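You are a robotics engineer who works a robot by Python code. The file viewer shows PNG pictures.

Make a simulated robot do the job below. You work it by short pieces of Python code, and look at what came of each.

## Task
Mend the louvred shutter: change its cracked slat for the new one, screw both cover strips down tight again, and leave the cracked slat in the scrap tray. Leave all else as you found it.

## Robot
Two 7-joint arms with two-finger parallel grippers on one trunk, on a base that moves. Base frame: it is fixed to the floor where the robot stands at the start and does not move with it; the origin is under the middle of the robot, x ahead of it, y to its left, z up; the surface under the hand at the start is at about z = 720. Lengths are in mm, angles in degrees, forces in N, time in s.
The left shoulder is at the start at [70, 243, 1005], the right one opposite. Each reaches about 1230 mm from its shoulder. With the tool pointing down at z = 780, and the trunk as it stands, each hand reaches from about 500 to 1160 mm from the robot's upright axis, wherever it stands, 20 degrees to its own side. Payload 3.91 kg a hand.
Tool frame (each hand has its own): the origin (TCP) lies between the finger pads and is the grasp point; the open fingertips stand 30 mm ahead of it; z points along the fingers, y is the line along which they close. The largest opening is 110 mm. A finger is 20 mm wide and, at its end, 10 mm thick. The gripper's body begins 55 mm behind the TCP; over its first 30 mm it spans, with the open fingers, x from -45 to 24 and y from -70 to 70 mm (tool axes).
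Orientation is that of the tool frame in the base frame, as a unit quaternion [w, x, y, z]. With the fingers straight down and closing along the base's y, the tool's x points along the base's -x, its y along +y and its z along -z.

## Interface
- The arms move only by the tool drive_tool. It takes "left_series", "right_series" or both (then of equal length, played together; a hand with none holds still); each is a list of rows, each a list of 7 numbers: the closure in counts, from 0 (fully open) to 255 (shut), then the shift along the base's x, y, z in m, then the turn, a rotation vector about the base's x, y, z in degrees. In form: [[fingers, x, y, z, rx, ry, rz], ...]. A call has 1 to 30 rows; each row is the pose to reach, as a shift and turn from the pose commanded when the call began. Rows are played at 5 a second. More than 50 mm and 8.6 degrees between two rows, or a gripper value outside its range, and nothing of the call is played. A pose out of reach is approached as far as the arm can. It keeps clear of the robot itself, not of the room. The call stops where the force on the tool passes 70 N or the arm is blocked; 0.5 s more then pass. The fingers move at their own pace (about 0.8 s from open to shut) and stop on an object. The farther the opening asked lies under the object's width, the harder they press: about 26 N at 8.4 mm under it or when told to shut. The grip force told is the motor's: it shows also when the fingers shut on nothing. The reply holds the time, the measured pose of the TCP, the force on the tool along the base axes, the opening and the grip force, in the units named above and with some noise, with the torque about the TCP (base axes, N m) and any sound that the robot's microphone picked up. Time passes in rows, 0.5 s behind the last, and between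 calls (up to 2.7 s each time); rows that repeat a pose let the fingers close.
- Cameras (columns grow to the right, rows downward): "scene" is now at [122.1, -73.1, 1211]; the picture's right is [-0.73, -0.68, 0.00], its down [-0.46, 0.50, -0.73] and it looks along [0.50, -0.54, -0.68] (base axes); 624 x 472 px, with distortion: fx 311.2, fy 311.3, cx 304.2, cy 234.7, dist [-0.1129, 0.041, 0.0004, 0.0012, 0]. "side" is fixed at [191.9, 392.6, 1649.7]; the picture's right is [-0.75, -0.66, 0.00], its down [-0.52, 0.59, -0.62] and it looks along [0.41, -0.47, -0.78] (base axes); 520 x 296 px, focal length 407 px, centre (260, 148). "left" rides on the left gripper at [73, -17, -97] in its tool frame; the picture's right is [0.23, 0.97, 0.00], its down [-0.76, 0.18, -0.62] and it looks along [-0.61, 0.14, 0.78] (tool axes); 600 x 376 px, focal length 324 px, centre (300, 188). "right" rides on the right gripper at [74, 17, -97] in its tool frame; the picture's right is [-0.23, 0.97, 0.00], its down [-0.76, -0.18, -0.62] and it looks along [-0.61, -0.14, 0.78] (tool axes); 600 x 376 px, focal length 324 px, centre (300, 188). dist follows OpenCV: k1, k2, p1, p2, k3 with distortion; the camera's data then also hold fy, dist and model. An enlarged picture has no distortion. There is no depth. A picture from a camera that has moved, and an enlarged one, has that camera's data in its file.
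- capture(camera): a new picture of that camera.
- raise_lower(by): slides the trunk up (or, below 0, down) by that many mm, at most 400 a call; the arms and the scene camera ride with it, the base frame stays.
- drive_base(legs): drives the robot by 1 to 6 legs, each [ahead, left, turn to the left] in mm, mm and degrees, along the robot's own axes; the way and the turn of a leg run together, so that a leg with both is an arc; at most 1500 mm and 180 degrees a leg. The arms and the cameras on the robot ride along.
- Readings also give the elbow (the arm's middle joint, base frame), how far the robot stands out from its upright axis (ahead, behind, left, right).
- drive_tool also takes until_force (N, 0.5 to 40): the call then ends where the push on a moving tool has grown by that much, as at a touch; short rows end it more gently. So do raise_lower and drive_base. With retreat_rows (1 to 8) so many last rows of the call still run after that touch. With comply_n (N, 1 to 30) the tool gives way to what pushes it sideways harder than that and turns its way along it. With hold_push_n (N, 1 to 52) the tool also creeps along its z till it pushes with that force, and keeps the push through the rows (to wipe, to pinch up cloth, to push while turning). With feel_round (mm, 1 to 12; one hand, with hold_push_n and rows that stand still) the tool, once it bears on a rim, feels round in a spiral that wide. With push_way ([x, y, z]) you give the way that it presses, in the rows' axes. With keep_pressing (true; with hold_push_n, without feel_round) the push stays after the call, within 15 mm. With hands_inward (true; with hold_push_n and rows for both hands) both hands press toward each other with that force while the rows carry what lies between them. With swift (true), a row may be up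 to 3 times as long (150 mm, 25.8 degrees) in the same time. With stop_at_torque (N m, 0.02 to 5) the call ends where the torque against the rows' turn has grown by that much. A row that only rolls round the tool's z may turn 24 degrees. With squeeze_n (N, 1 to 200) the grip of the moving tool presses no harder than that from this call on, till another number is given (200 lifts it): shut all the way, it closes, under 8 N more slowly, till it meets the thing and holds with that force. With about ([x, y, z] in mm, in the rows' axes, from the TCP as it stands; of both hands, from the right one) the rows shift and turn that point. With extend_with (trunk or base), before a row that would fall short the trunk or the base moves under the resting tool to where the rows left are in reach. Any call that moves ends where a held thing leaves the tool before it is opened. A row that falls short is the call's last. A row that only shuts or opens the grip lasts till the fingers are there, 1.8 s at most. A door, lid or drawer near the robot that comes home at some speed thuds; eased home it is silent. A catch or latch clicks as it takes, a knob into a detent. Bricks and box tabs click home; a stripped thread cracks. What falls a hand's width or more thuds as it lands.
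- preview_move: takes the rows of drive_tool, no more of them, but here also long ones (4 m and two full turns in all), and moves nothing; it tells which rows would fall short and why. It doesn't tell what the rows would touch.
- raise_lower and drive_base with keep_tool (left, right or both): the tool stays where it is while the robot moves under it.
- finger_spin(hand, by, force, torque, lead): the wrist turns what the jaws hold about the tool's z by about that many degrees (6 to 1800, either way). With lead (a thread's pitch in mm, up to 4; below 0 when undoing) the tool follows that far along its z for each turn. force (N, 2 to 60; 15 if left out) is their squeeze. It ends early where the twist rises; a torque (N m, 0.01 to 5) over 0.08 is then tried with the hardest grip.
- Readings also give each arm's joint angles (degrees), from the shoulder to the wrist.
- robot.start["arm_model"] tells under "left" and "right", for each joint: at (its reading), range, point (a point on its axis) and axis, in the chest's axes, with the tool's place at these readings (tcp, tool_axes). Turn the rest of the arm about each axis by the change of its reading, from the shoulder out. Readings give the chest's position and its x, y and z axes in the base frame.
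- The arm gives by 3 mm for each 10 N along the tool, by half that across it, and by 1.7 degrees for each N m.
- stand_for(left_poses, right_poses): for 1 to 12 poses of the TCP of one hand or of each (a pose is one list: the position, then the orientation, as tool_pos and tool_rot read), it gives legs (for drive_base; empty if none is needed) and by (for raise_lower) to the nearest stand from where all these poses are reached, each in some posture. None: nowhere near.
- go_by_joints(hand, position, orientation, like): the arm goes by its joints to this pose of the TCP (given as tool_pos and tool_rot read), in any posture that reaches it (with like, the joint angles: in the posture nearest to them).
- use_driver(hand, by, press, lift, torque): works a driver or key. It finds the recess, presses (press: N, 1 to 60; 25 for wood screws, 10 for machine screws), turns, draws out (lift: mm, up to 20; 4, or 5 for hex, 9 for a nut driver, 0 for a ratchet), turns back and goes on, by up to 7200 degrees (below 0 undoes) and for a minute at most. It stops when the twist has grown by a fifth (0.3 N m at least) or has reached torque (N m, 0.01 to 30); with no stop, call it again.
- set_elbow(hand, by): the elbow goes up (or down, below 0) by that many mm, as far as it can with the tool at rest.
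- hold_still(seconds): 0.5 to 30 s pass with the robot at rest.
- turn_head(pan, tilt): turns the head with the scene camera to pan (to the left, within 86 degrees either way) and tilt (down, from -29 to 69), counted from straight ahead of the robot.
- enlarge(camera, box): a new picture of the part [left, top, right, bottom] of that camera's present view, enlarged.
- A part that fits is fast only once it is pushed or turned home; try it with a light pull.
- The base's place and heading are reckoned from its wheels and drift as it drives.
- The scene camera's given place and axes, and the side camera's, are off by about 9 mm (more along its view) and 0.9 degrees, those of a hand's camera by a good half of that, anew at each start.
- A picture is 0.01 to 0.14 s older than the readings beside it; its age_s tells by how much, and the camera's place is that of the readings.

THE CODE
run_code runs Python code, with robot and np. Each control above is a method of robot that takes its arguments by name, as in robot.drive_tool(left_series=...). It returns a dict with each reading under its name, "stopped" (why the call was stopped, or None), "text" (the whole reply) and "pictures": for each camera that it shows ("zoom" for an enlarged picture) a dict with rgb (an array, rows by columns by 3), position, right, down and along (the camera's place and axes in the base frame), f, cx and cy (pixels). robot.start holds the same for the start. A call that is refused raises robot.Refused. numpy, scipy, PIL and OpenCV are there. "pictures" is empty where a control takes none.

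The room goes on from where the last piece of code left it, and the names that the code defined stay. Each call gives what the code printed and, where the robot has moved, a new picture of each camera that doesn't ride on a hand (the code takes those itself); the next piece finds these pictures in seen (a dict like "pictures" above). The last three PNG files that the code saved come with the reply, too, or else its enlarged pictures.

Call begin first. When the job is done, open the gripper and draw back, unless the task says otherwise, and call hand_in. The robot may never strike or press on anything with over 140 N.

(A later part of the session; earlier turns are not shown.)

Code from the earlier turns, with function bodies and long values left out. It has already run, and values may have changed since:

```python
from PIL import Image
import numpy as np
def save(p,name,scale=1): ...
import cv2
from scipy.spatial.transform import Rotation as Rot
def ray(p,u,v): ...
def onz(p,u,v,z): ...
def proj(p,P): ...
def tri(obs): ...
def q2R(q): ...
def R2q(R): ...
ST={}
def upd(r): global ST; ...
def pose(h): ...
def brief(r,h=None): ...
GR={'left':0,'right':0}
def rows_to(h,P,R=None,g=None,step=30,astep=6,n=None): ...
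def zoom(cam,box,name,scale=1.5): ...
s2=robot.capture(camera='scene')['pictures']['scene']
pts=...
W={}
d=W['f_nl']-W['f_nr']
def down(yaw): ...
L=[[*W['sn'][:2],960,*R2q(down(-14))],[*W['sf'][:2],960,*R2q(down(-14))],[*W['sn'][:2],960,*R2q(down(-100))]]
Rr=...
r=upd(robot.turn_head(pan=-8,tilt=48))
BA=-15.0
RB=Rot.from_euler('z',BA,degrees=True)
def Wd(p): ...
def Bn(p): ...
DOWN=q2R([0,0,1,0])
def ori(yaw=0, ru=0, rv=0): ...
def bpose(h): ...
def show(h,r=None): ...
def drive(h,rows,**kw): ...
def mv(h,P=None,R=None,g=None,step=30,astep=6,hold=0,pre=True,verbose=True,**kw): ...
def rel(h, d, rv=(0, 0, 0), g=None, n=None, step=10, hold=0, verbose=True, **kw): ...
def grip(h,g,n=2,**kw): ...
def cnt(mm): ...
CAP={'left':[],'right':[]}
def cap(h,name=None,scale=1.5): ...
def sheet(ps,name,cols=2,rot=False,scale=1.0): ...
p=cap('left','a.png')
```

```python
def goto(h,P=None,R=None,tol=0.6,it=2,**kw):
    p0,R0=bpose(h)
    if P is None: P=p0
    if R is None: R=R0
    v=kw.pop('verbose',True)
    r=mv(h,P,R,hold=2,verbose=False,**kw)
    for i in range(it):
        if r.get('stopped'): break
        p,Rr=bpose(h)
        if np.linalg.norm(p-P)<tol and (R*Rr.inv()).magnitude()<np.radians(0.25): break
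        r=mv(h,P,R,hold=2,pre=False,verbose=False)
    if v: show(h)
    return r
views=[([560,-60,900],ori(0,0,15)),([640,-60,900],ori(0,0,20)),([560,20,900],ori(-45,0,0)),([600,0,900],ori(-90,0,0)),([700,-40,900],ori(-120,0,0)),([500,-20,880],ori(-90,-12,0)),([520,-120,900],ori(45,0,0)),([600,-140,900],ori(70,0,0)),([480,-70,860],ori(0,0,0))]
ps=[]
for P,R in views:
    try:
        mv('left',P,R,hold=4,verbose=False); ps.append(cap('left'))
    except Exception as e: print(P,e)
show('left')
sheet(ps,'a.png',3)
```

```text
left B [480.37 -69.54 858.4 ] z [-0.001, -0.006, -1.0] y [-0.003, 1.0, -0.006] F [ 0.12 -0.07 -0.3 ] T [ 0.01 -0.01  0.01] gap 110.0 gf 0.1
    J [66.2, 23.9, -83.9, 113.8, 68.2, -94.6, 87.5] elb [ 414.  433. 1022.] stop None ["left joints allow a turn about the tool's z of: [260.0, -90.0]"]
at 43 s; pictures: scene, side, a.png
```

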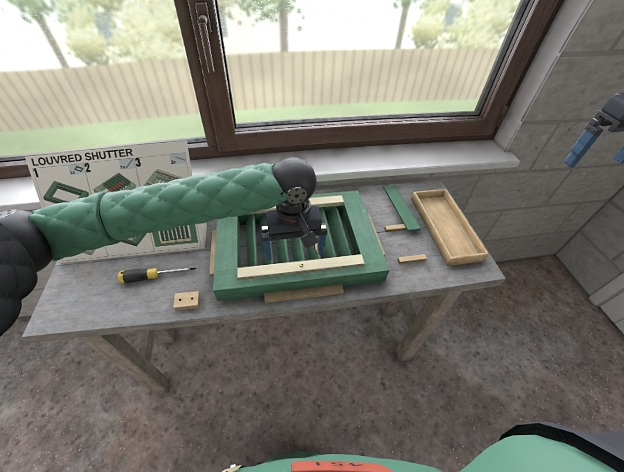

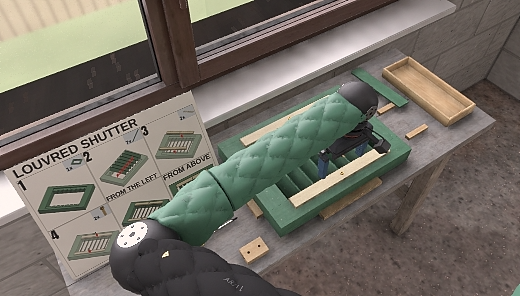

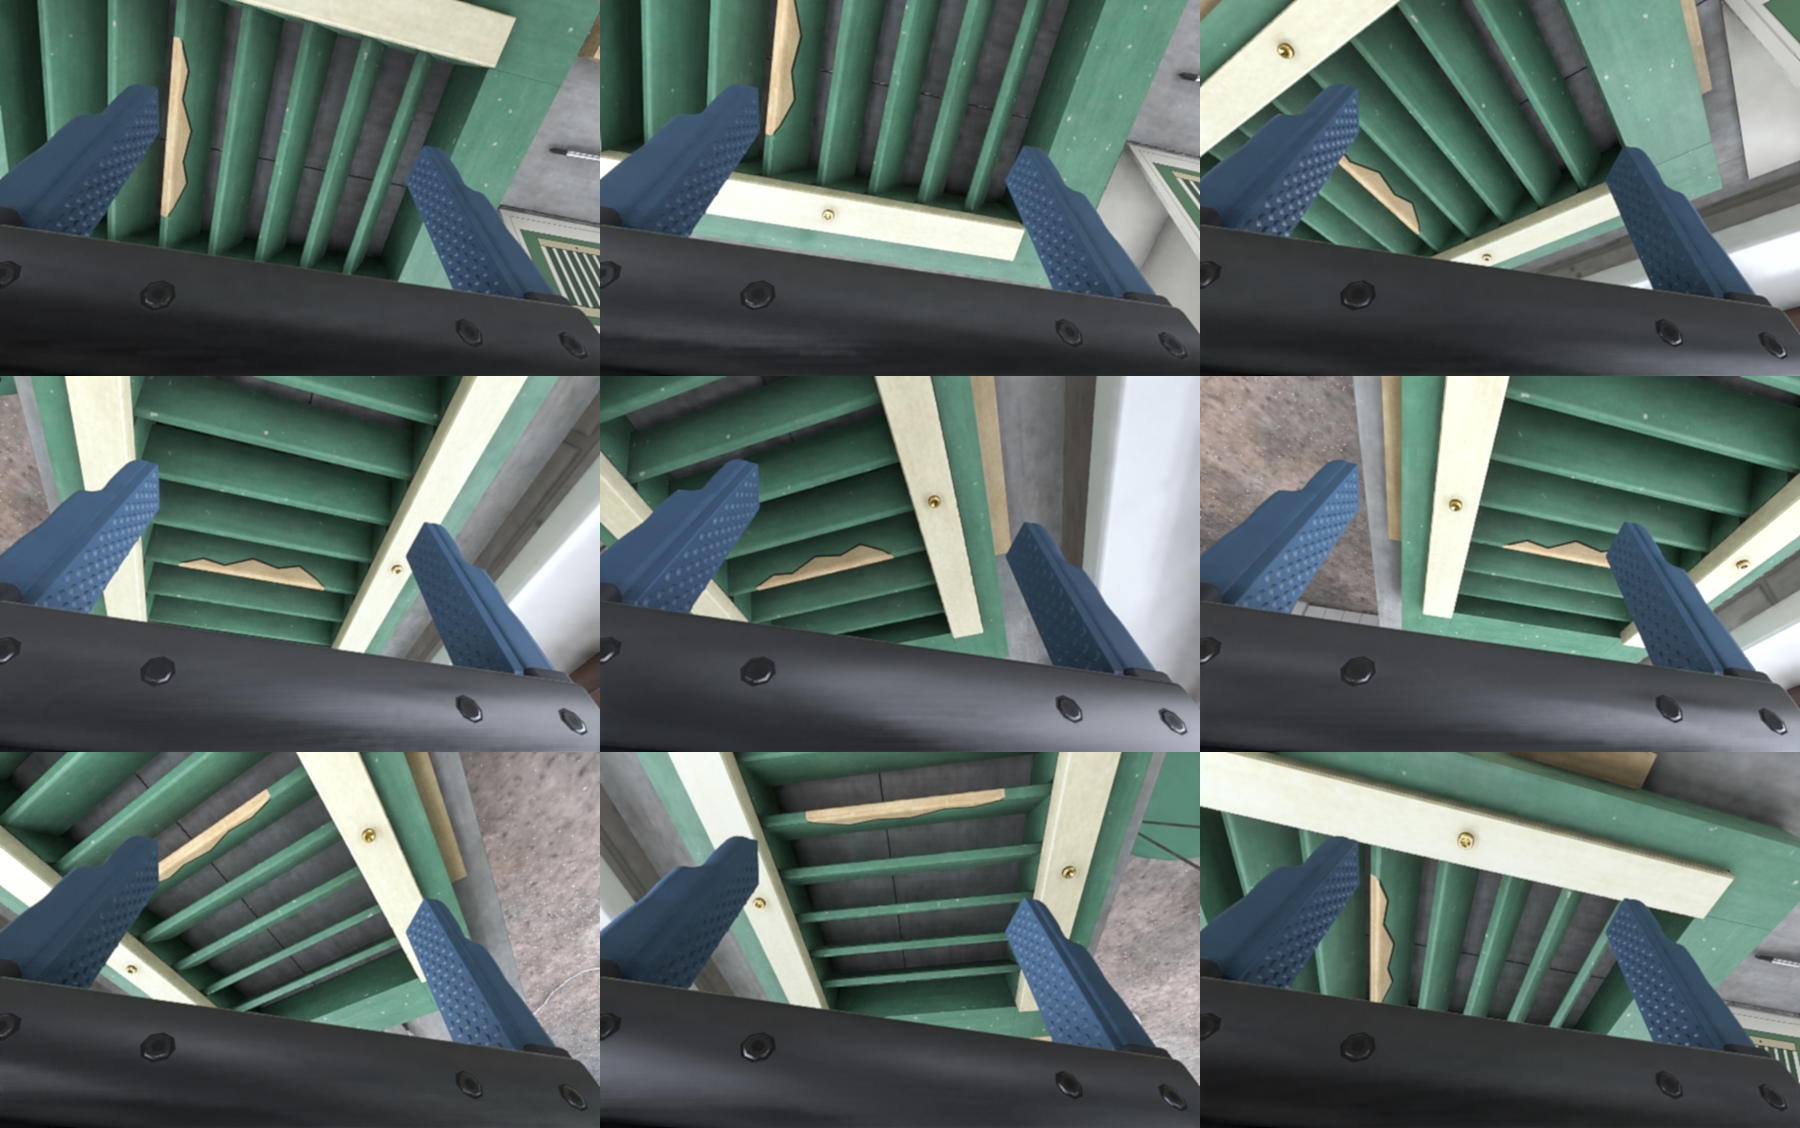

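```python
from scipy.optimize import least_squares
from scipy import ndimage as ndi
def blob(p,u,v,r=13):
    im=p['rgb'].astype(float); u=int(u); v=int(v)
    v0=max(0,v-r); u0=max(0,u-r)
    c=im[v0:v+r+1,u0:u+r+1]
    c=cv2.resize(c,None,fx=4,fy=4,interpolation=cv2.INTER_CUBIC)
    s=(c[...,0]-c[...,2])/(c[...,0]+1)
    m=(s>0.30)
    m=ndi.binary_fill_holes(ndi.binary_closing(m,iterations=3))
    l,n=ndi.label(m); k=np.argmax(np.bincount(l.ravel())[1:])+1
    ys,xs=np.nonzero(l==k)
    hull=cv2.convexHull(np.c_[xs,ys].astype(np.int32)); M=cv2.moments(hull)
    return u0+(M['m10']/M['m00']+0.5)/4, v0+(M['m01']/M['m00']+0.5)/4, np.sqrt(M['m00']/np.pi)/2
def crops(items,name,r=16,k=6,cols=8):
    T=[]
    for p,u,v in items:
        M=np.array([[k,0,-(u-0.5-r)*k],[0,k,-(v-0.5-r)*k]],float)
        c=cv2.warpAffine(p['rgb'],M,(2*r*k,2*r*k),flags=cv2.INTER_CUBIC).copy()
        cv2.drawMarker(c,(r*k,r*k),(255,0,0),cv2.MARKER_CROSS,10,1); T.append(c)
    while len(T)%cols: T.append(np.zeros_like(T[0]))
    Image.fromarray(np.vstack([np.hstack(T[i:i+cols]) for i in range(0,len(T),cols)])).save(name)
CL=CAP['left']
obsL={'sn':[(0,258,45),(3,85,50),(6,255,128),(7,369,83),(8,469,120),(9,266,89)],
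      'sf':[(0,227,247),(2,228,215),(3,287,259),(4,397,193),(5,334,125),(6,542,188),(7,131,217),(8,160,151)]}
items=[]
for n in obsL:
    o=[]
    for i,u,v in obsL[n]:
        a,b,d=blob(CL[i],u,v); o.append((i,a,b)); items.append((CL[i],a,b)); print(n,i,round(a,1),round(b,1),round(d,1))
    obsL[n]=o
    P,e=tri([(CL[i],a,b) for i,a,b in o]); print(n,Bn(P),e)
crops(items,'a.png',cols=7)
```

```text
sn 0 257.7 43.8 10.4
sn 3 85.7 50.7 15.1
sn 6 255.5 128.9 11.3
sn 7 368.9 83.6 13.2
sn 8 468.8 120.2 12.2
sn 9 266.2 87.4 14.2
sn [479.26 -88.82 778.1 ] [1.91, 5.24, 2.35, 2.7, 3.7, 0.79]
sf 0 226.7 245.6 1.8
sf 2 227.7 217.4 4.1
sf 3 286.8 255.6 3.5
sf 4 395.3 191.6 4.9
sf 5 334.2 125.6 11.8
sf 6 541.5 187.0 6.8
sf 7 132.3 216.1 5.8
sf 8 160.1 150.9 9.4
sf [716.2  -90.14 776.99] [3.04, 2.9, 3.24, 4.86, 6.84, 2.2, 4.45, 5.26]
at 43 s; pictures: a.png
```

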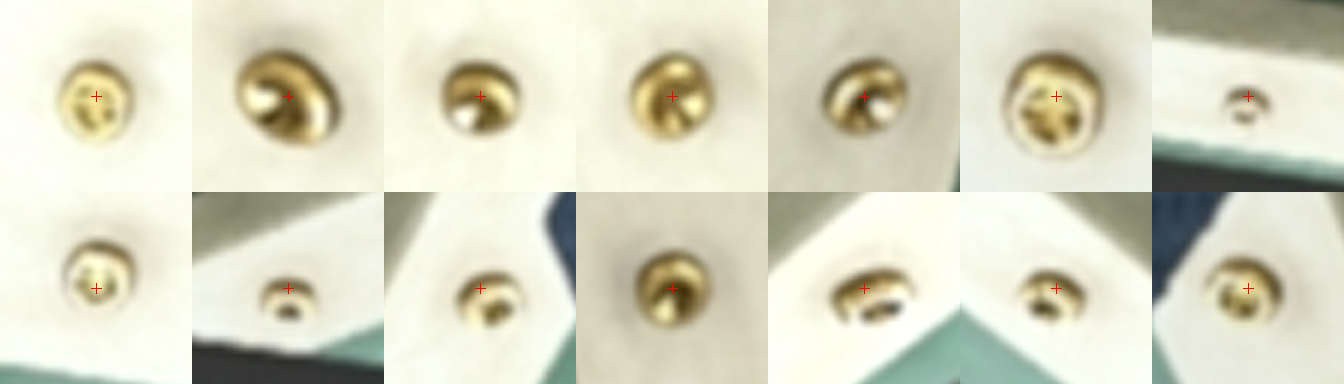

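```python
adj={'sn':[(0,.8),(0,.2),(.2,.5),(.2,-.3),(.2,0),(-.3,1.5)],'sf':[(-.2,1.7),(.5,-1.7),(.2,2.3),(1.7,2.2),(.2,.3),(1.5,1.5),(-.5,1.7),(-.7,.5)]}
for n in adj: obsL[n]=[(i,a+d[0],b+d[1]) for (i,a,b),d in zip(obsL[n],adj[n])]
CAL={'left':np.zeros(6),'right':np.zeros(6)}
def fix(p,x=None):
    # corrected camera in bench frame; x: shift (camera axes, mm), turn (camera axes, deg)
    if x is None: x=CAL.get(p.get('hand'),np.zeros(6))
    M=np.c_[p['right'],p['down'],p['along']]
    U,_,Vt=np.linalg.svd(M); M=U@Vt
    pos=np.array(p['position'])+M@x[:3]; M=M@Rot.from_rotvec(x[3:6],degrees=True).as_matrix()
    M=RB.inv().as_matrix()@M
    q=dict(p); q.update(position=Bn(pos),right=M[:,0],down=M[:,1],along=M[:,2]); return q
def ba(C,tracks,x0=None,prior=True,loss='soft_l1'):
    def res(x):
        Q={}
        out=[]
        for t in tracks:
            for i,_,_ in t:
                if i not in Q: Q[i]=fix(C[i],x)
            P,_=tri([(Q[i],a,b) for i,a,b in t])
            for i,a,b in t: out+=list(proj(Q[i],P)-(a,b))
        if prior: out+=list(x[:3]/6*0.5)+list(x[3:]/0.6*0.5)
        return np.array(out)
    s=least_squares(res,np.zeros(6) if x0 is None else x0,loss=loss,f_scale=0.7,diff_step=None,x_scale=[1,1,1,.2,.2,.2])
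    cov=np.linalg.inv(s.jac.T@s.jac)*0.5**2
    return s.x,s.fun,np.sqrt(np.diag(cov))
x,f,sdv=ba(CL,list(obsL.values())); print(x,sdv,f)
for n in obsL: print(n,tri([(fix(CL[i],x),a,b) for i,a,b in obsL[n]]))
CAL['left']=x
# ortho views
def ortho(p,z,ur,vr,s=2):
    q=fix(p) if 'hand' in p else p
    us=np.arange(ur[1],ur[0],-1/s); vs=np.arange(vr[1],vr[0],-1/s)
    U,V=np.meshgrid(us,vs,indexing='ij'); D=np.stack([U,V,np.full_like(U,z)],-1)-q['position']
    w=D@q['along']; X=(q['cx']+q['f']*(D@q['right'])/w-0.5); Y=(q['cy']+q['f']*(D@q['down'])/w-0.5)
    X[w<=1]=-10
    return cv2.remap(q['rgb'],X.astype(np.float32),Y.astype(np.float32),cv2.INTER_CUBIC)
Image.fromarray(np.vstack([np.hstack([ortho(CL[i],775,(420,800),(-330,160),1.2) for i in r_]) for r_ in ((0,3,4),(6,7,8))])).save('a.png')
```

```text
[ 0.82  1.92  6.36 -0.06  0.63 -0.12] [0.78 1.09 1.18 0.18 0.16 0.12] [-0.18 -0.47  0.28  0.29 -0.34 -0.69 -0.67  1.11  0.69 -0.12 -0.73  0.04 -0.21 -0.34  1.23 -0.34 -0.14  0.09  0.05  0.36  0.47 -0.03 -0.22 -0.25
 -0.63  0.68  0.27 -0.35  0.07  0.16  0.53 -0.05  0.53 -0.1 ]
sn (array([482.57, -85.78, 782.29]), [0.34, 0.2, 0.52, 0.81, 0.45, 0.4])
sf (array([714.13, -86.13, 782.54]), [0.47, 0.94, 0.16, 0.31, 0.34, 0.24, 0.77, 0.33])
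at 43 s; pictures: a.png
```

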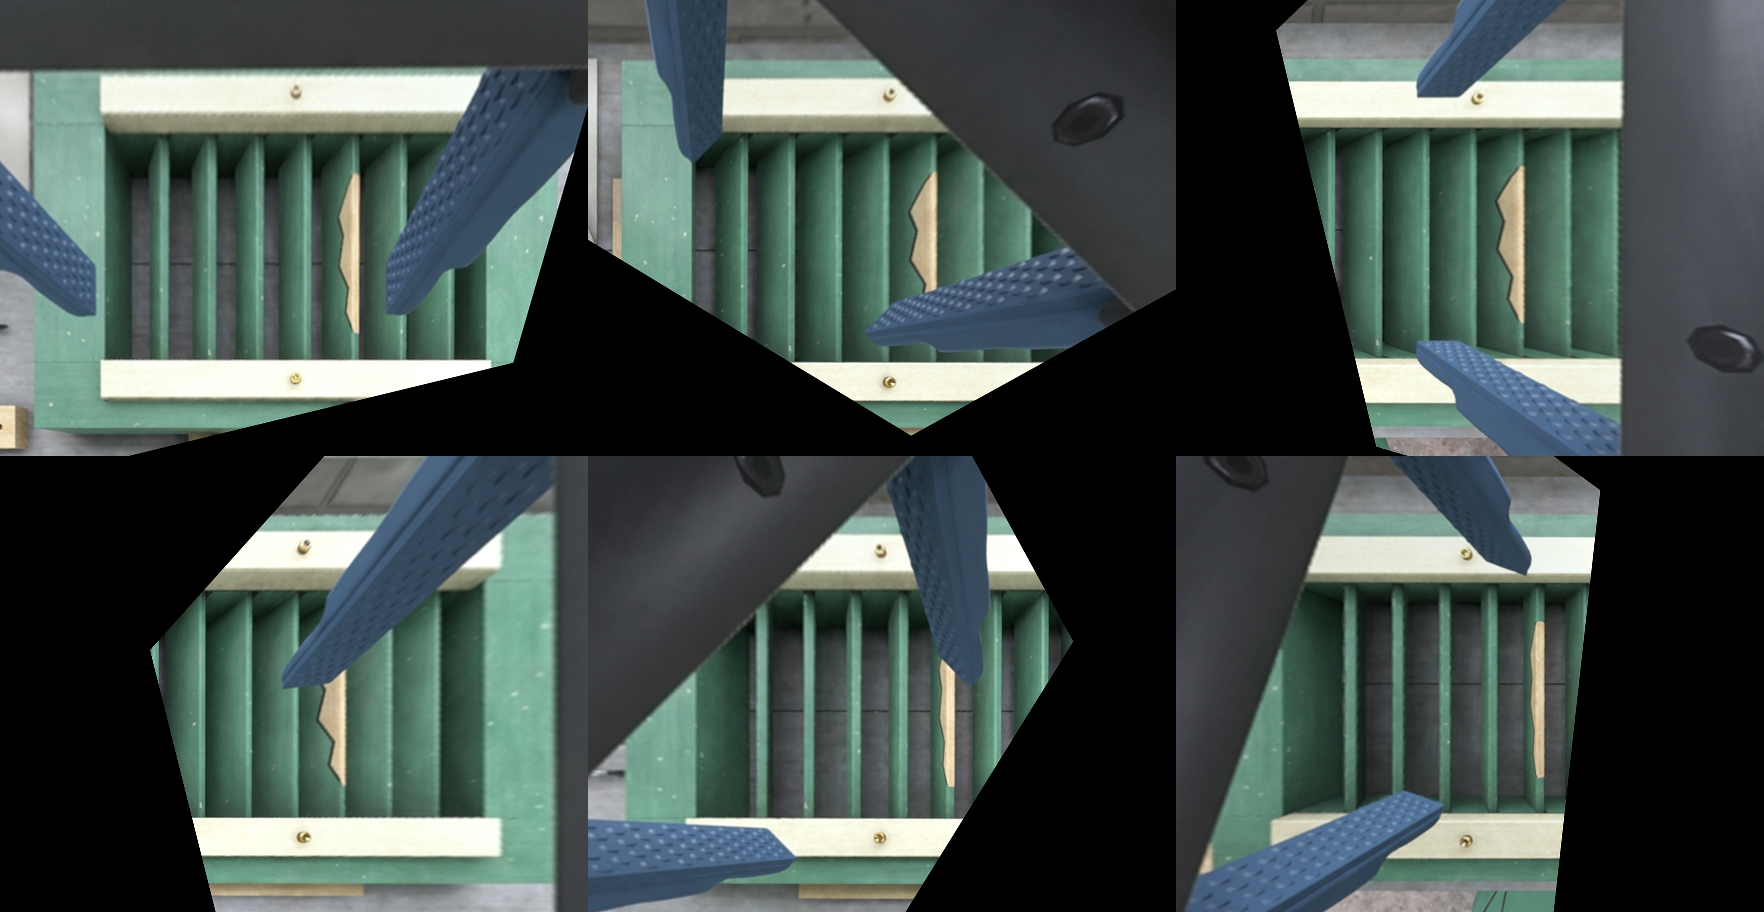

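```python
def zcap(h,P=None,box=None,k=5,name=None,scale=1.5):
    p=cap(h); CAP[h].pop()
    if box is None:
        u,v=proj(fix(p),P); w=300/k; hh=188/k
        u=np.clip(u,w,600-w); v=np.clip(v,hh,376-hh)
        box=[int(u-w),int(v-hh),int(u+w),int(v+hh)]
    z=dict(robot.enlarge(camera=h,box=box)['pictures']['zoom']); z['hand']=h; z['tool']=p['tool']; z['base']=p
    if name: save(z,name,scale)
    return z
z=zcap('left',[482.6,-85.8,782],k=6,name='c.png'); print({k:v for k,v in z.items() if k not in('rgb','base')}); print({k:v for k,v in z['base'].items() if k not in('rgb','base')})
mv('left',[480,100,900],ori(0),verbose=False)
ps=[]
for P,R in [([440,270,860],ori(0)),([530,330,860],ori(0)),([520,330,850],ori(-70)),([500,250,850],ori(-90))]:
    mv('left',P,R,hold=4,verbose=False); ps.append(cap('left'))
show('left'); sheet(ps,'a.png',2,scale=1.4); print(len(CL))
```

```text
{'position': array([ 371.1, -189. ,  957.7]), 'right': array([ 0.03,  1.  , -0.  ]), 'down': array([ 0.78, -0.02,  0.62]), 'along': array([ 0.62, -0.02, -0.78]), 'f': 1936.0, 'cx': 508.9, 'cy': 781.8, 'age_s': 0.017, 'hand': 'left', 'tool': (array([ 446. , -191.5,  858.4]), Rotation.from_matrix(array([[-0.97,  0.26, -0.  ],
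                            [ 0.26,  0.97, -0.01],
                            [ 0.  , -0.01, -1.  ]])))}
{'position': array([ 371.1, -189. ,  957.7]), 'right': array([ 0.03,  1.  , -0.  ]), 'down': array([ 0.78, -0.02,  0.62]), 'along': array([ 0.62, -0.02, -0.78]), 'f': 324.4, 'cx': 300.0, 'cy': 188.0, 'age_s': 0.017, 'hand': 'left', 'tool': (array([ 446. , -191.5,  858.4]), Rotation.from_matrix(array([[-0.97,  0.26, -0.  ],
                            [ 0.26,  0.97, -0.01],
                            [ 0.  , -0.01, -1.  ]]))), 'keys': ['stopped', 'text', 'taken', 'pictures']}
left B [499.5  248.13 850.5 ] z [-0.002, -0.006, -1.0] y [1.0, -0.009, -0.002] F [ 0.02  0.32 -0.3 ] T [ 0.01 -0.01  0.02] gap 110.0 gf 0.0
    J [68.1, 57.6, -85.9, 121.4, 72.3, -83.2, -26.5] elb [ 241.  680. 1111.] stop None ["left joints allow a turn about the tool's z of: [140.0, -200.0]"]
14
at 53 s; pictures: scene, side, c.png, a.png
```

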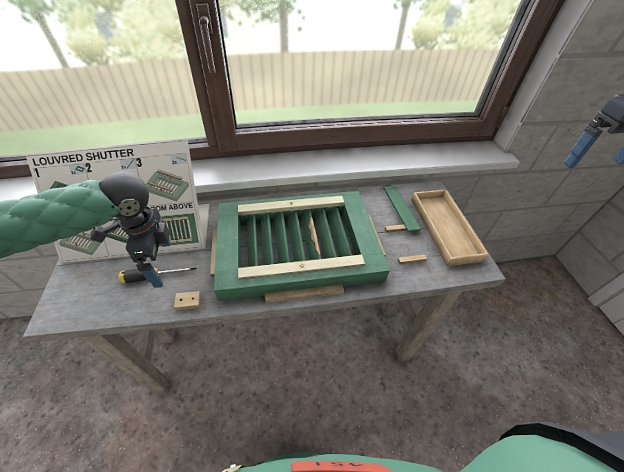

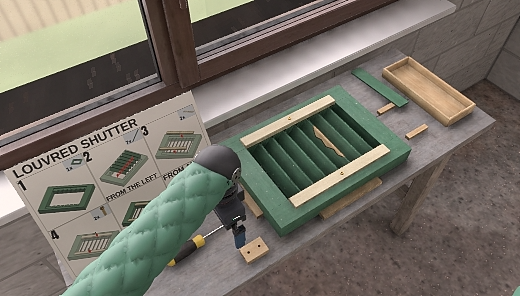

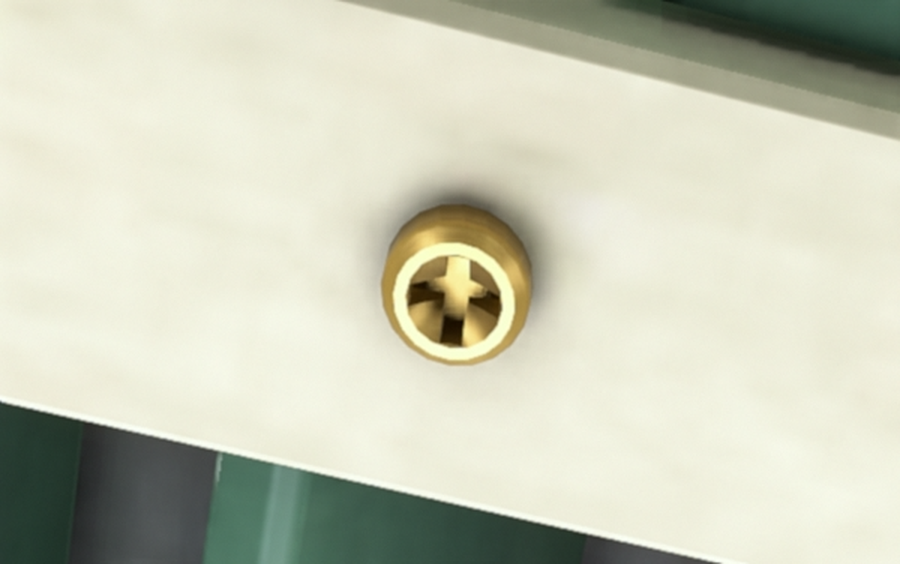

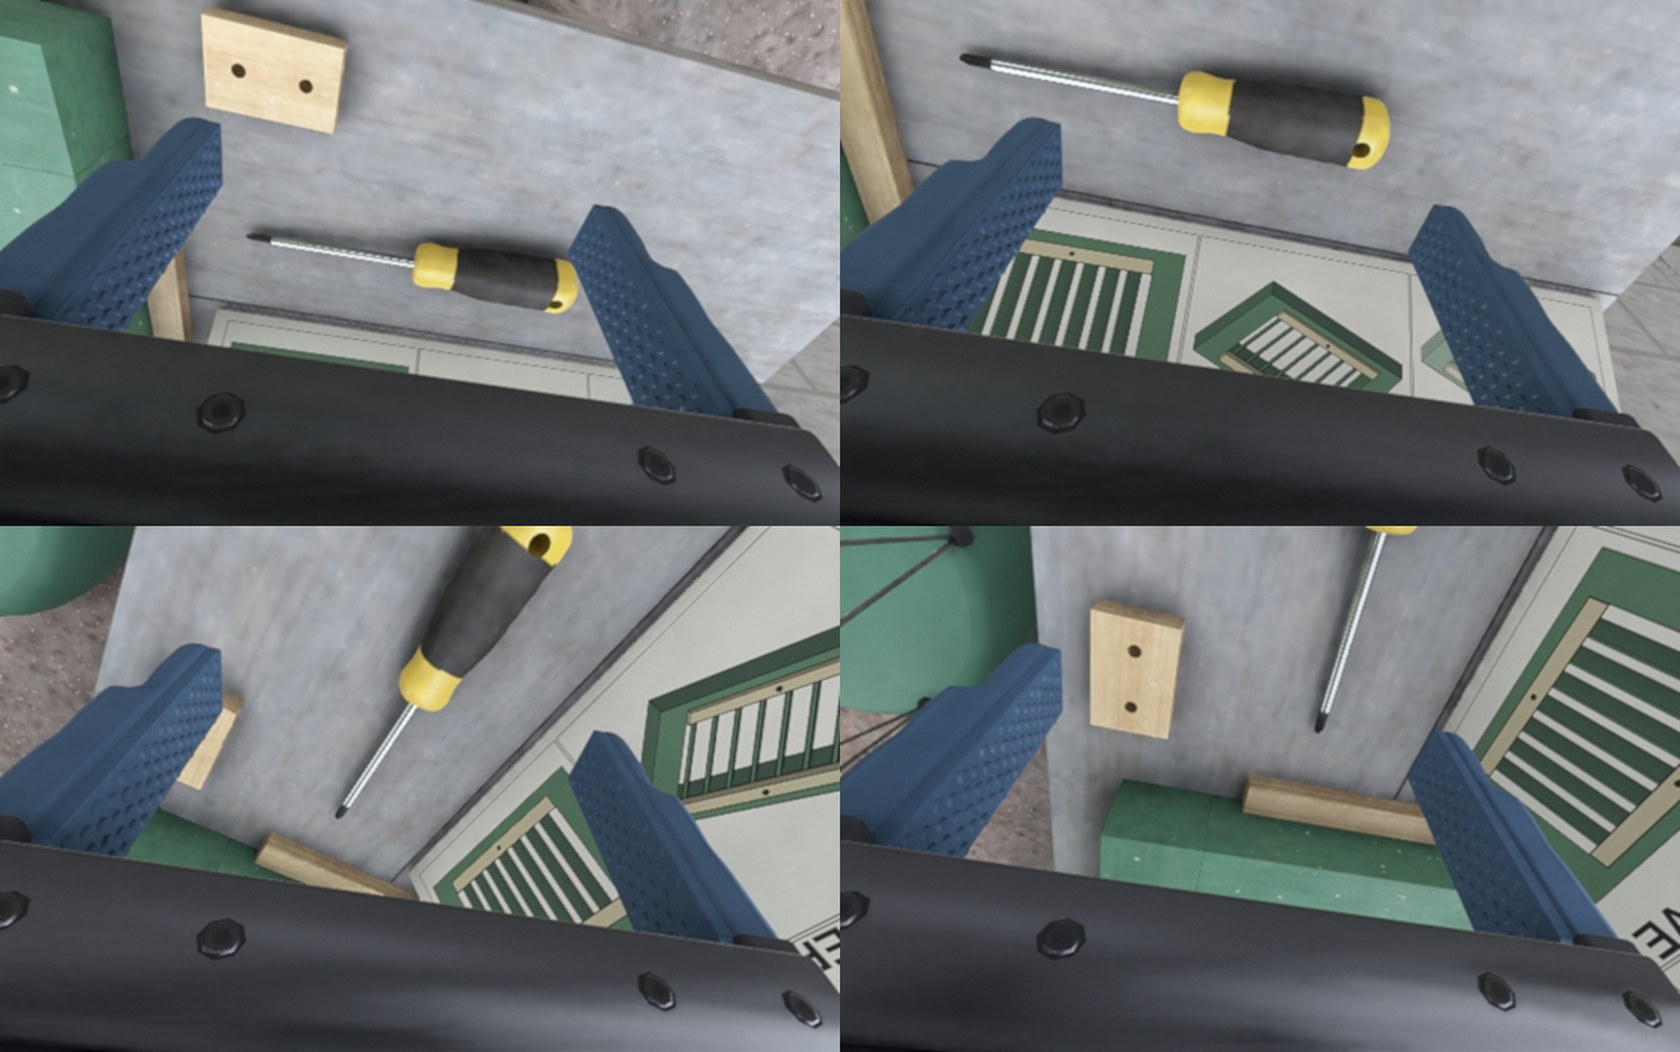

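```python
def T(C,obs,s=1.0,lab=''):
    P,e=tri([(fix(C[i]),a/s,b/s) for i,a,b in obs]); print(lab,P,e); return P
tip=T(CL,[(10,248,236),(11,120,58),(12,337,291),(13,479,206)],1.4,'tip')
jun=T(CL,[(10,414,264),(11,338,100),(12,414,180)],1.4,'jun')
h1=T(CL,[(10,238.5,71),(13,291,181)],1.4,'h1'); h2=T(CL,[(10,306,86.5),(13,294.5,125)],1.4,'h2')
bh=T(CL,[(10,556,304),(11,521,150),(12,540,18)],1.4,'butt hole')
T(CL,[(10,222,309),(12,410,347)],1.4,'sheet corner')
Image.fromarray(np.vstack([ortho(CL[i],735,(490,600),(170,450),4) for i in (11,12)])).save('a.png')
mv('left',[430,400,950],ori(-60),verbose=False)
mv('right',[500,-350,1000],ori(0),verbose=False)
CR=CAP['right']; ZR=[]
SN=np.array([482.6,-85.8,784.]); SF=np.array([714.1,-86.1,784.])
views=[([480,-100,930],ori(0)),([480,-90,850],ori(0)),([690,-90,860],ori(0)),([600,-140,900],ori(90)),([500,-110,850],ori(90)),([700,-110,860],ori(120)),([500,-60,860],ori(-80)),([700,-60,860],ori(-60)),([520,-85,850],ori(0,0,20)),([500,-120,850],ori(0,25,0))]
for P,R in views:
    try:
        mv('right',P,R,hold=4,verbose=False); p=cap('right')
        for n,S in (('sn',SN),('sf',SF)):
            u,v=proj(fix(p),S)
            if 10<u<590 and 10<v<250 and (S-fix(p)['position'])@fix(p)['along']>0: ZR.append((n,zcap('right',S,k=6)))
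    except Exception as e: print(P,e)
show('right'); print([n for n,_ in ZR])
sheet([z for _,z in ZR],'b.png',3)
```

```text
tip [549.7 195.2 728.7] [0.53, 1.47, 1.07, 0.28]
jun [542.51 295.31 738.43] [1.68, 0.84, 1.25]
h1 [449.39 194.25 739.25] [0.22, 0.22]
h2 [449.36 224.18 739.16] [0.16, 0.16]
butt hole [541.38 384.75 752.26] [0.52, 0.67, 0.22]
sheet corner [616.19 178.31 729.15] [0.55, 0.55]
[480, -90, 850] preview: right hand would fall short: row 1, 2, 3 (row 1: joint 1, 2 at its end (1 is at the shoulder); short by 25.0 mm and 0.0 degrees; another posture of the arm reaches the last pose; with extend_with the robot looks for a place from which the rows are in reach)
[690, -90, 860] preview: right hand would fall short: row 1, 2, 3, 4, 5, 6, 7, 8 (row 1: joint 1, 2 at its end (1 is at the shoulder); short by 25.0 mm and 0.0 degrees; another posture of the arm reaches the last pose; with extend_with the robot looks for a place from which the rows are in reach)
[600, -140, 900] preview: right hand would fall short: row 6, 7, 8, 9, 10, 11, 12, 13, 14, 15 (row 6: joint 1, 2 at its end (1 is at the shoulder); short by 5.0 mm and 3.0 degrees; another posture of the arm reaches the last pose; with extend_with the robot looks for a place from which the rows are in reach)
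[500, -110, 850] preview: right hand would fall short: row 2, 3, 4, 5, 6, 7, 8, 9, 10, 11, 12, 13, 14, 15 (row 2: joint 1, 2 at its end (1 is at the shoulder); short by 7.0 mm and 6.0 degrees; another posture of the arm reaches the last pose; with extend_with the robot looks for a place from which the rows are in reach)
[700, -110, 860] preview: right hand would fall short: row 1, 2, 3, 4, 5, 6, 7, 8, 9, 10, 11, 12, 13, 14, 15, 16, 17, 18, 19, 20 (row 1: joint 1, 2 at its end (1 is at the shoulder); short by 6.0 mm and 3.0 degrees; another posture of the arm reaches the last pose; with extend_with the robot looks for a place from which the rows are in reach)
[500, -60, 860] preview: right hand would fall short: row 1, 2, 3, 4, 5, 6, 7, 8, 9, 10, 11, 12, 13, 14 (row 1: joint 1, 2 at its end (1 is at the shoulder); short by 5.0 mm and 3.0 degrees; another posture of the arm reaches the last pose; with extend_with the robot looks for a place from which the rows are in reach)
[700, -60, 860] preview: right hand would fall short: row 1, 2, 3, 4, 5, 6, 7, 8, 9, 10, 11 (row 1: joint 1, 2 at its end (1 is at the shoulder); short by 19.0 mm and 5.0 degrees; another posture of the arm reaches the last pose; with extend_with the robot looks for a place from which the rows are in reach)
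[520, -85, 850] preview: right hand would fall short: row 1, 2, 3, 4 (row 1: joint 1, 2 at its end (1 is at the shoulder); short by 21.0 mm and 5.0 degrees; another posture of the arm reaches the last pose; with extend_with the robot looks for a place from which the rows are in reach)
right B [ 499.13 -119.49  849.3 ] z [0.001, 0.425, -0.905] y [-0.001, 0.905, 0.425] F [0.16 0.56 0.1 ] T [0.01 0.   0.01] gap 110.0 gf 0.1
    J [-65.9, 144.4, 33.6, 121.2, 100.5, -20.5, 65.5] elb [ 383. -537. 1380.] stop None ["right joints allow a turn about the tool's z of: [110.0, -230.0]"]
['sn', 'sn']
at 64 s; pictures: scene, side, a.png, b.png
```

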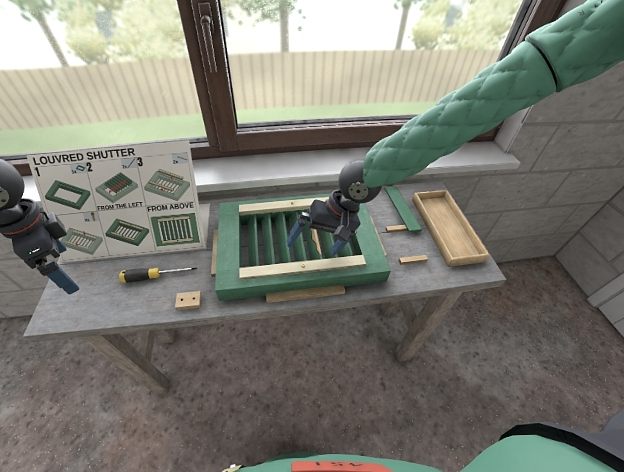

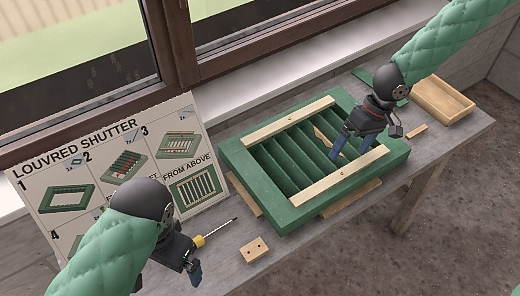

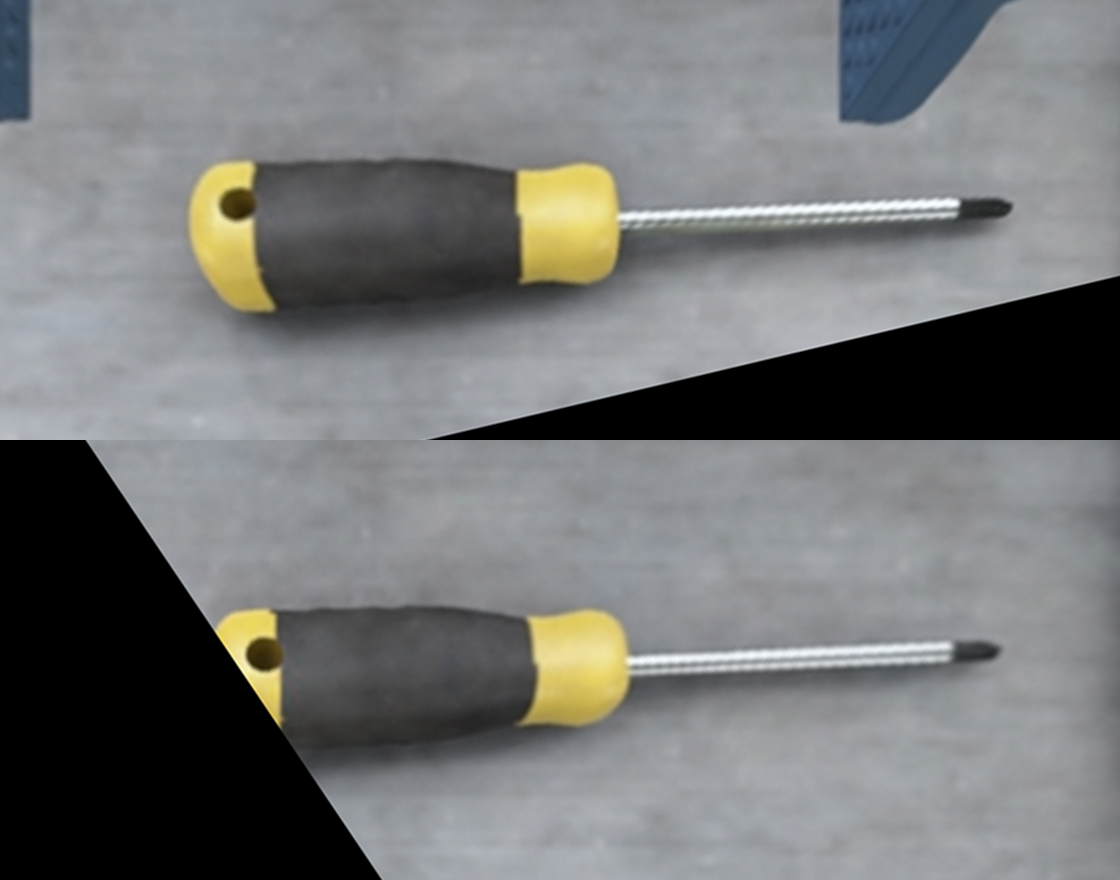

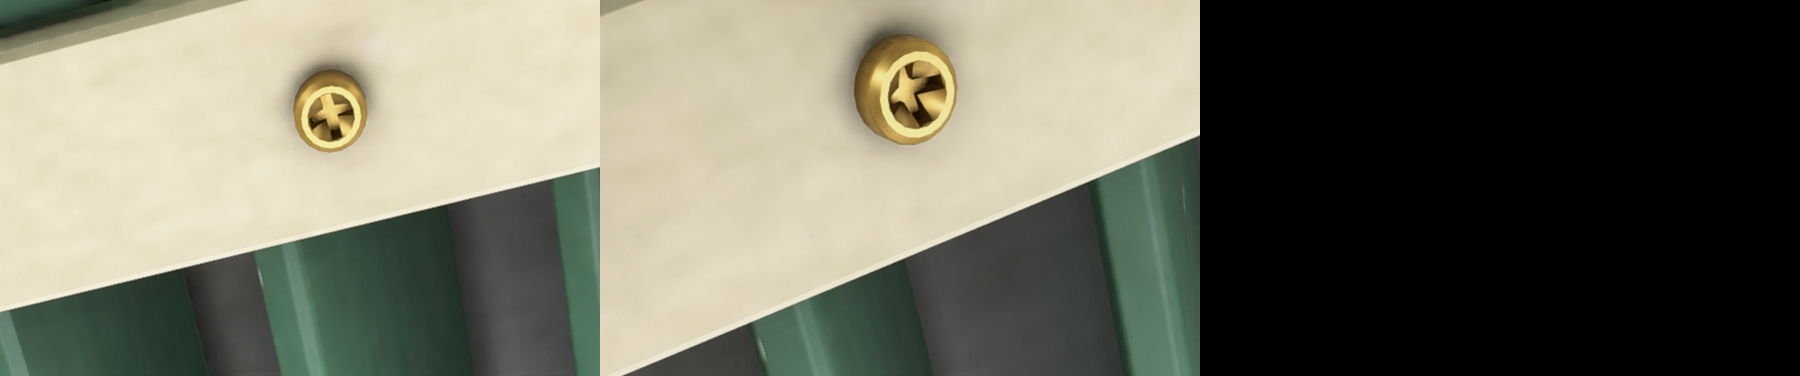

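```python
AM=robot.start['arm_model']
def fk(h,J,allp=False):
    m=AM[h]; R=np.eye(3); t=np.zeros(3); pts=[]
    for a,p,ax,j in zip(m['at'],m['point'],m['axis'],J):
        p=np.array(p); ax=np.array(ax); ax=ax/np.linalg.norm(ax)
        pts.append(R@p+t)
        Q=Rot.from_rotvec(ax*np.radians(j-a)).as_matrix()
        t=R@(p-Q@p)+t; R=R@Q
    P=R@np.array(m['tcp'])+t; M=R@np.array(m['tool_axes']).T
    C=np.array(ST['chest axes']).T; c=np.array(ST['chest position'])
    Pb=Bn(C@P+c); Mb=RB.inv()*Rot.from_matrix(C@M)
    if allp: return Pb,Mb,[Bn(C@q+c) for q in pts]
    return Pb,Mb
for h in('left','right'):
    P,M=fk(h,ST[h+'_joint angles']); p,R=bpose(h); print(h,P-p,np.degrees((M*R.inv()).magnitude()))
def ik(h,P,R,J0,wmid=0.02,wnear=0.0):
    rg=np.array(AM[h]['range']); mid=rg.mean(1); half=(rg[:,1]-rg[:,0])/2
    J0=np.clip(J0,rg[:,0]+1,rg[:,1]-1)
    def f(J):
        p,M=fk(h,J); return np.r_[(p-P),(M*R.inv()).as_rotvec(degrees=True)*4,wmid*100*((J-mid)/half)**3,wnear*(J-J0)]
    s=least_squares(f,J0,bounds=(rg[:,0],rg[:,1]),max_nfev=60)
    return s.x,np.linalg.norm(s.fun[:6]),np.min(np.minimum(s.x-rg[:,0],rg[:,1]-s.x))
rng=np.random.default_rng(0)
def iks(h,P,R,n=12):
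    rg=np.array(AM[h]['range']); out=[]
    for i in range(n):
        J,e,m=ik(h,np.array(P,float),R,rng.uniform(rg[:,0],rg[:,1]))
        if e<3 and not any(np.abs(J-o).max()<10 for o in out):
            out.append(J); print(J.round(),'margin',round(m),'elbow',fk(h,J,True)[2][3].round())
    return out
print(Bn(ST['chest position']))
o=iks('right',[500,-120,950],ori(0),16)
```

```text
left [-5.37  4.11  2.97] 0.46375327008671907
right [-4.45  1.57  6.18] 0.48869580735700047
[-110.47    1.56 1225.7 ]
[  91.   46. -101.  123.  -95.   80. -102.] margin 21 elbow [ 362. -593. 1228.]
[ 89.  46. -99. 123.  84. -82.  78.] margin 21 elbow [ 360. -595. 1214.]
at 64 s; pictures: none, as the robot has not moved
```

```python
mv('right',[480,-300,1020],ori(0,15,0))
mv('right',[420,-400,1060],ori(0,0,0))
def gbj(h,P,R,like=None):
    kw=dict(hand=h,position=[float(x) for x in Wd(P)],orientation=[float(x) for x in R2q(RB*R)])
    if like is not None: kw['like']=[float(x) for x in like]
    r=upd(robot.go_by_joints(**kw)); show(h); return r
J,e,m=ik('right',np.array([420,-400,1060.]),ori(0),[89,46,-99,123,84,-82,78]); print(J,e,m)
gbj('right',[420,-400,1060],ori(0),J)
```

```text
right B [ 480.55 -300.88 1021.4 ] z [-0.0, 0.262, -0.965] y [0.003, 0.965, 0.262] F [-0.1   0.39  0.  ] T [-0.02  0.    0.01] gap 110.0 gf 0.0
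    J [-40.7, 122.8, 27.6, 126.8, 111.8, -49.9, 47.2] elb [ 180. -687. 1437.] stop None ["right joints allow a turn about the tool's z of: [150.0, -220.0]"]
right B [ 416.5  -401.07 1060.5 ] z [-0.0, 0.002, -1.0] y [-0.005, 1.0, 0.002] F [-0.79 -0.52 -1.  ] T [-0.01  0.02  0.01] gap 110.0 gf 0.0
    J [-20.9, 115.9, 13.2, 132.9, 102.0, -66.5, 48.4] elb [  75. -723. 1440.] stop None ["right joints allow a turn about the tool's z of: [140.0, -220.0]"]
[ 87.33  80.85 -84.42 131.5   91.89 -92.39  51.19] 0.011942225099831961 12.504890399216407
right B [ 420.57 -399.67 1060.3 ] z [0.004, 0.003, -1.0] y [0.001, 1.0, 0.003] F [-0.46  0.19  0.8 ] T [ 0.02 -0.03 -0.03] gap 110.0 gf 0.2
    J [79.0, 80.9, -75.4, 132.6, 91.0, -93.6, 52.1] elb [  76. -768. 1220.] stop None []
at 76 s; pictures: scene, side
```

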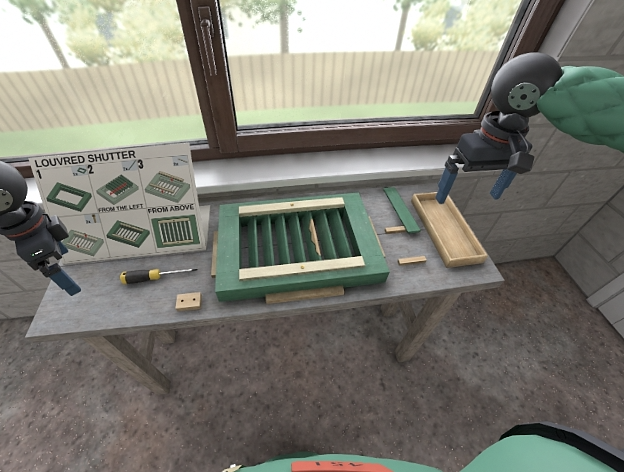

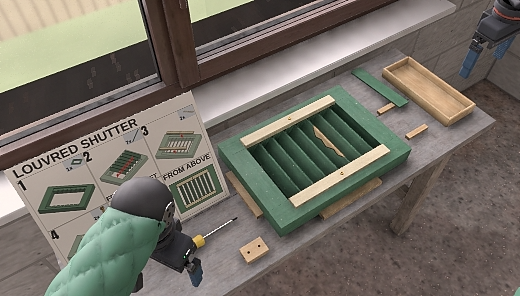

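```python
mv('right',[500,-250,960],ori(0),verbose=False)
views=[([480,-90,850],ori(0)),([690,-90,860],ori(0)),([600,-140,900],ori(90)),([490,-110,850],ori(90)),([710,-110,860],ori(120)),([500,-60,860],ori(-80)),([700,-60,860],ori(-60)),([520,-85,850],ori(0,0,20))]
for P,R in views:
    try:
        mv('right',P,R,hold=5,verbose=False); p=cap('right')
        for n,S in (('sn',SN),('sf',SF)):
            u,v=proj(fix(p),S)
            if 10<u<590 and 10<v<250 and (S-fix(p)['position'])@fix(p)['along']>0: ZR.append((n,zcap('right',S,k=6)))
    except Exception as e: print(P,e)
show('right'); print([n for n,_ in ZR])
sheet([z for _,z in ZR],'b.png',3)
```

```text
[500, -60, 860] preview: right hand would fall short: row 10, 11, 12, 13, 14 (row 10: joint 7 at its end (1 is at the shoulder); short by 4.0 mm and 3.0 degrees; another posture of the arm reaches the last pose; with extend_with the robot looks for a place from which the rows are in reach)
[700, -60, 860] preview: right hand would fall short: row 8, 9, 10, 11, 12, 13, 14, 15, 16, 17, 18 (row 8: joint 7 at its end (1 is at the shoulder); short by 3.0 mm and 3.0 degrees; another posture of the arm reaches the last pose; with extend_with the robot looks for a place from which the rows are in reach)
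[520, -85, 850] preview: right hand would fall short: row 9, 10, 11, 12, 13, 14 (row 9: joint 7 at its end (1 is at the shoulder); short by 4.0 mm and 8.0 degrees; another posture of the arm reaches the last pose; with extend_with the robot looks for a place from which the rows are in reach)
right B [610.05 -84.49 859.2 ] z [-0.004, 0.005, -1.0] y [0.299, -0.954, -0.006] F [0.7  0.08 0.5 ] T [0.02 0.03 0.  ] gap 110.0 gf 0.0
    J [79.6, 37.1, -96.4, 105.1, 78.5, -79.6, -127.4] elb [ 399. -536. 1149.] stop None ["right joints allow a turn about the tool's z of: [310.0, -40.0]"]
['sn', 'sn', 'sn', 'sf', 'sn', 'sf', 'sn', 'sf']
at 96 s; pictures: scene, side, b.png
```

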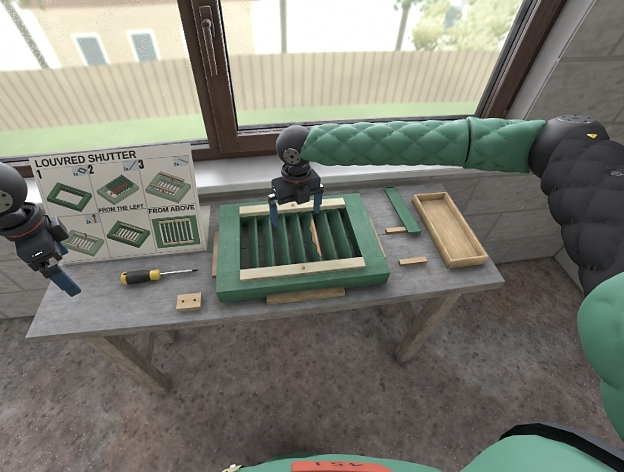

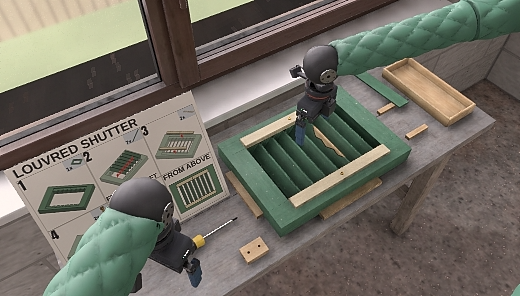

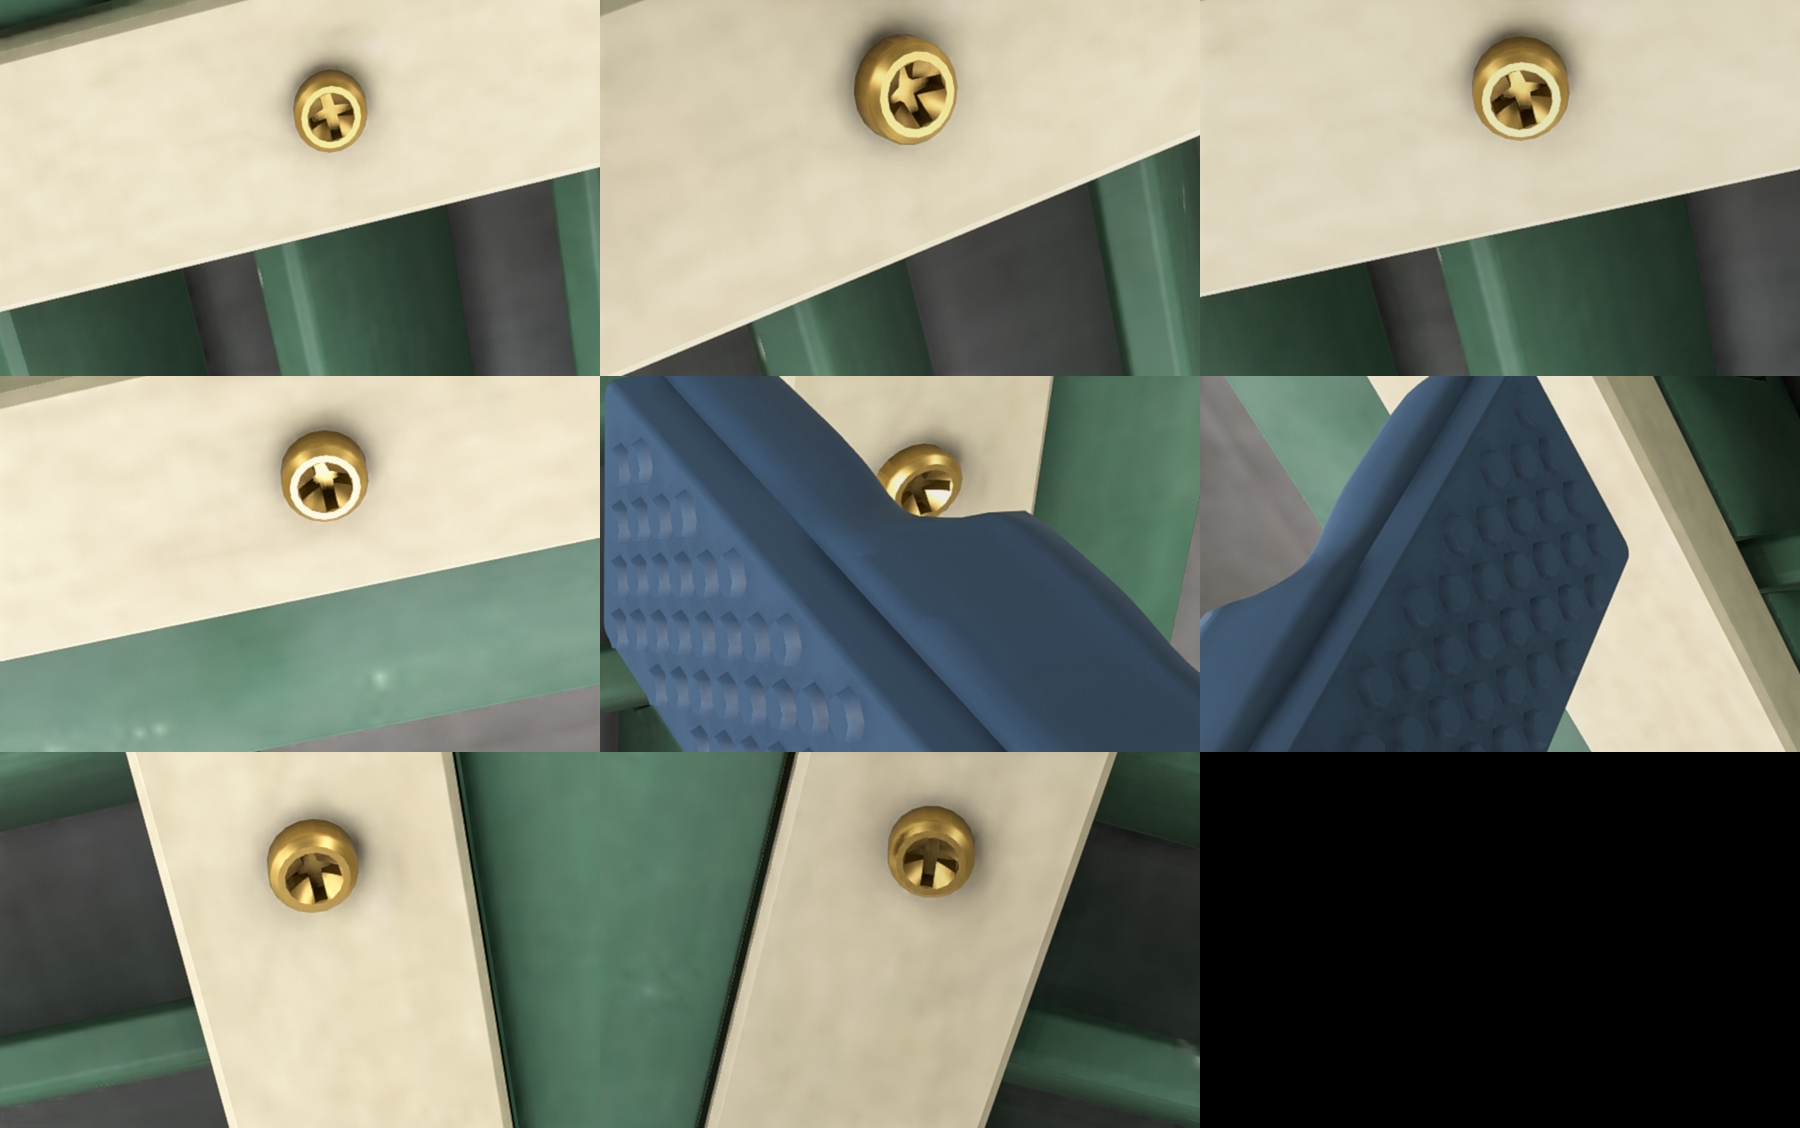

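```python
views=[([500,-85,850],ori(180)),([600,-60,950],ori(100)),([600,-85,900],ori(10)),([490,-60,860],ori(-80)),([700,-60,860],ori(-60)),([480,-85,850],ori(0,0,-15)),([700,-100,850],ori(0,20,0)),([540,-60,880],ori(0,-15,0))]
for P,R in views:
    try:
        mv('right',P,R,hold=5,verbose=False); p=cap('right')
        for n,S in (('sn',SN),('sf',SF)):
            u,v=proj(fix(p),S)
            if 10<u<590 and 10<v<250 and (S-fix(p)['position'])@fix(p)['along']>0: ZR.append((n,zcap('right',S,k=6)))
    except Exception as e: print(P,e)
show('right'); print([n for n,_ in ZR[8:]])
sheet([z for _,z in ZR[8:]],'b.png',3)
```

```text
right B [539.55 -62.07 881.3 ] z [-0.001, -0.256, -0.967] y [0.003, 0.967, -0.256] F [ 0.36 -0.94  0.  ] T [-0.01 -0.03  0.01] gap 110.0 gf 0.2
    J [78.2, 32.6, -94.6, 112.1, 74.0, -98.2, 81.4] elb [ 418. -501. 1132.] stop None ["right joints allow a turn about the tool's z of: [100.0, -250.0]"]
['sn', 'sf', 'sf', 'sn', 'sf', 'sn', 'sf']
at 122 s; pictures: scene, side, b.png
```

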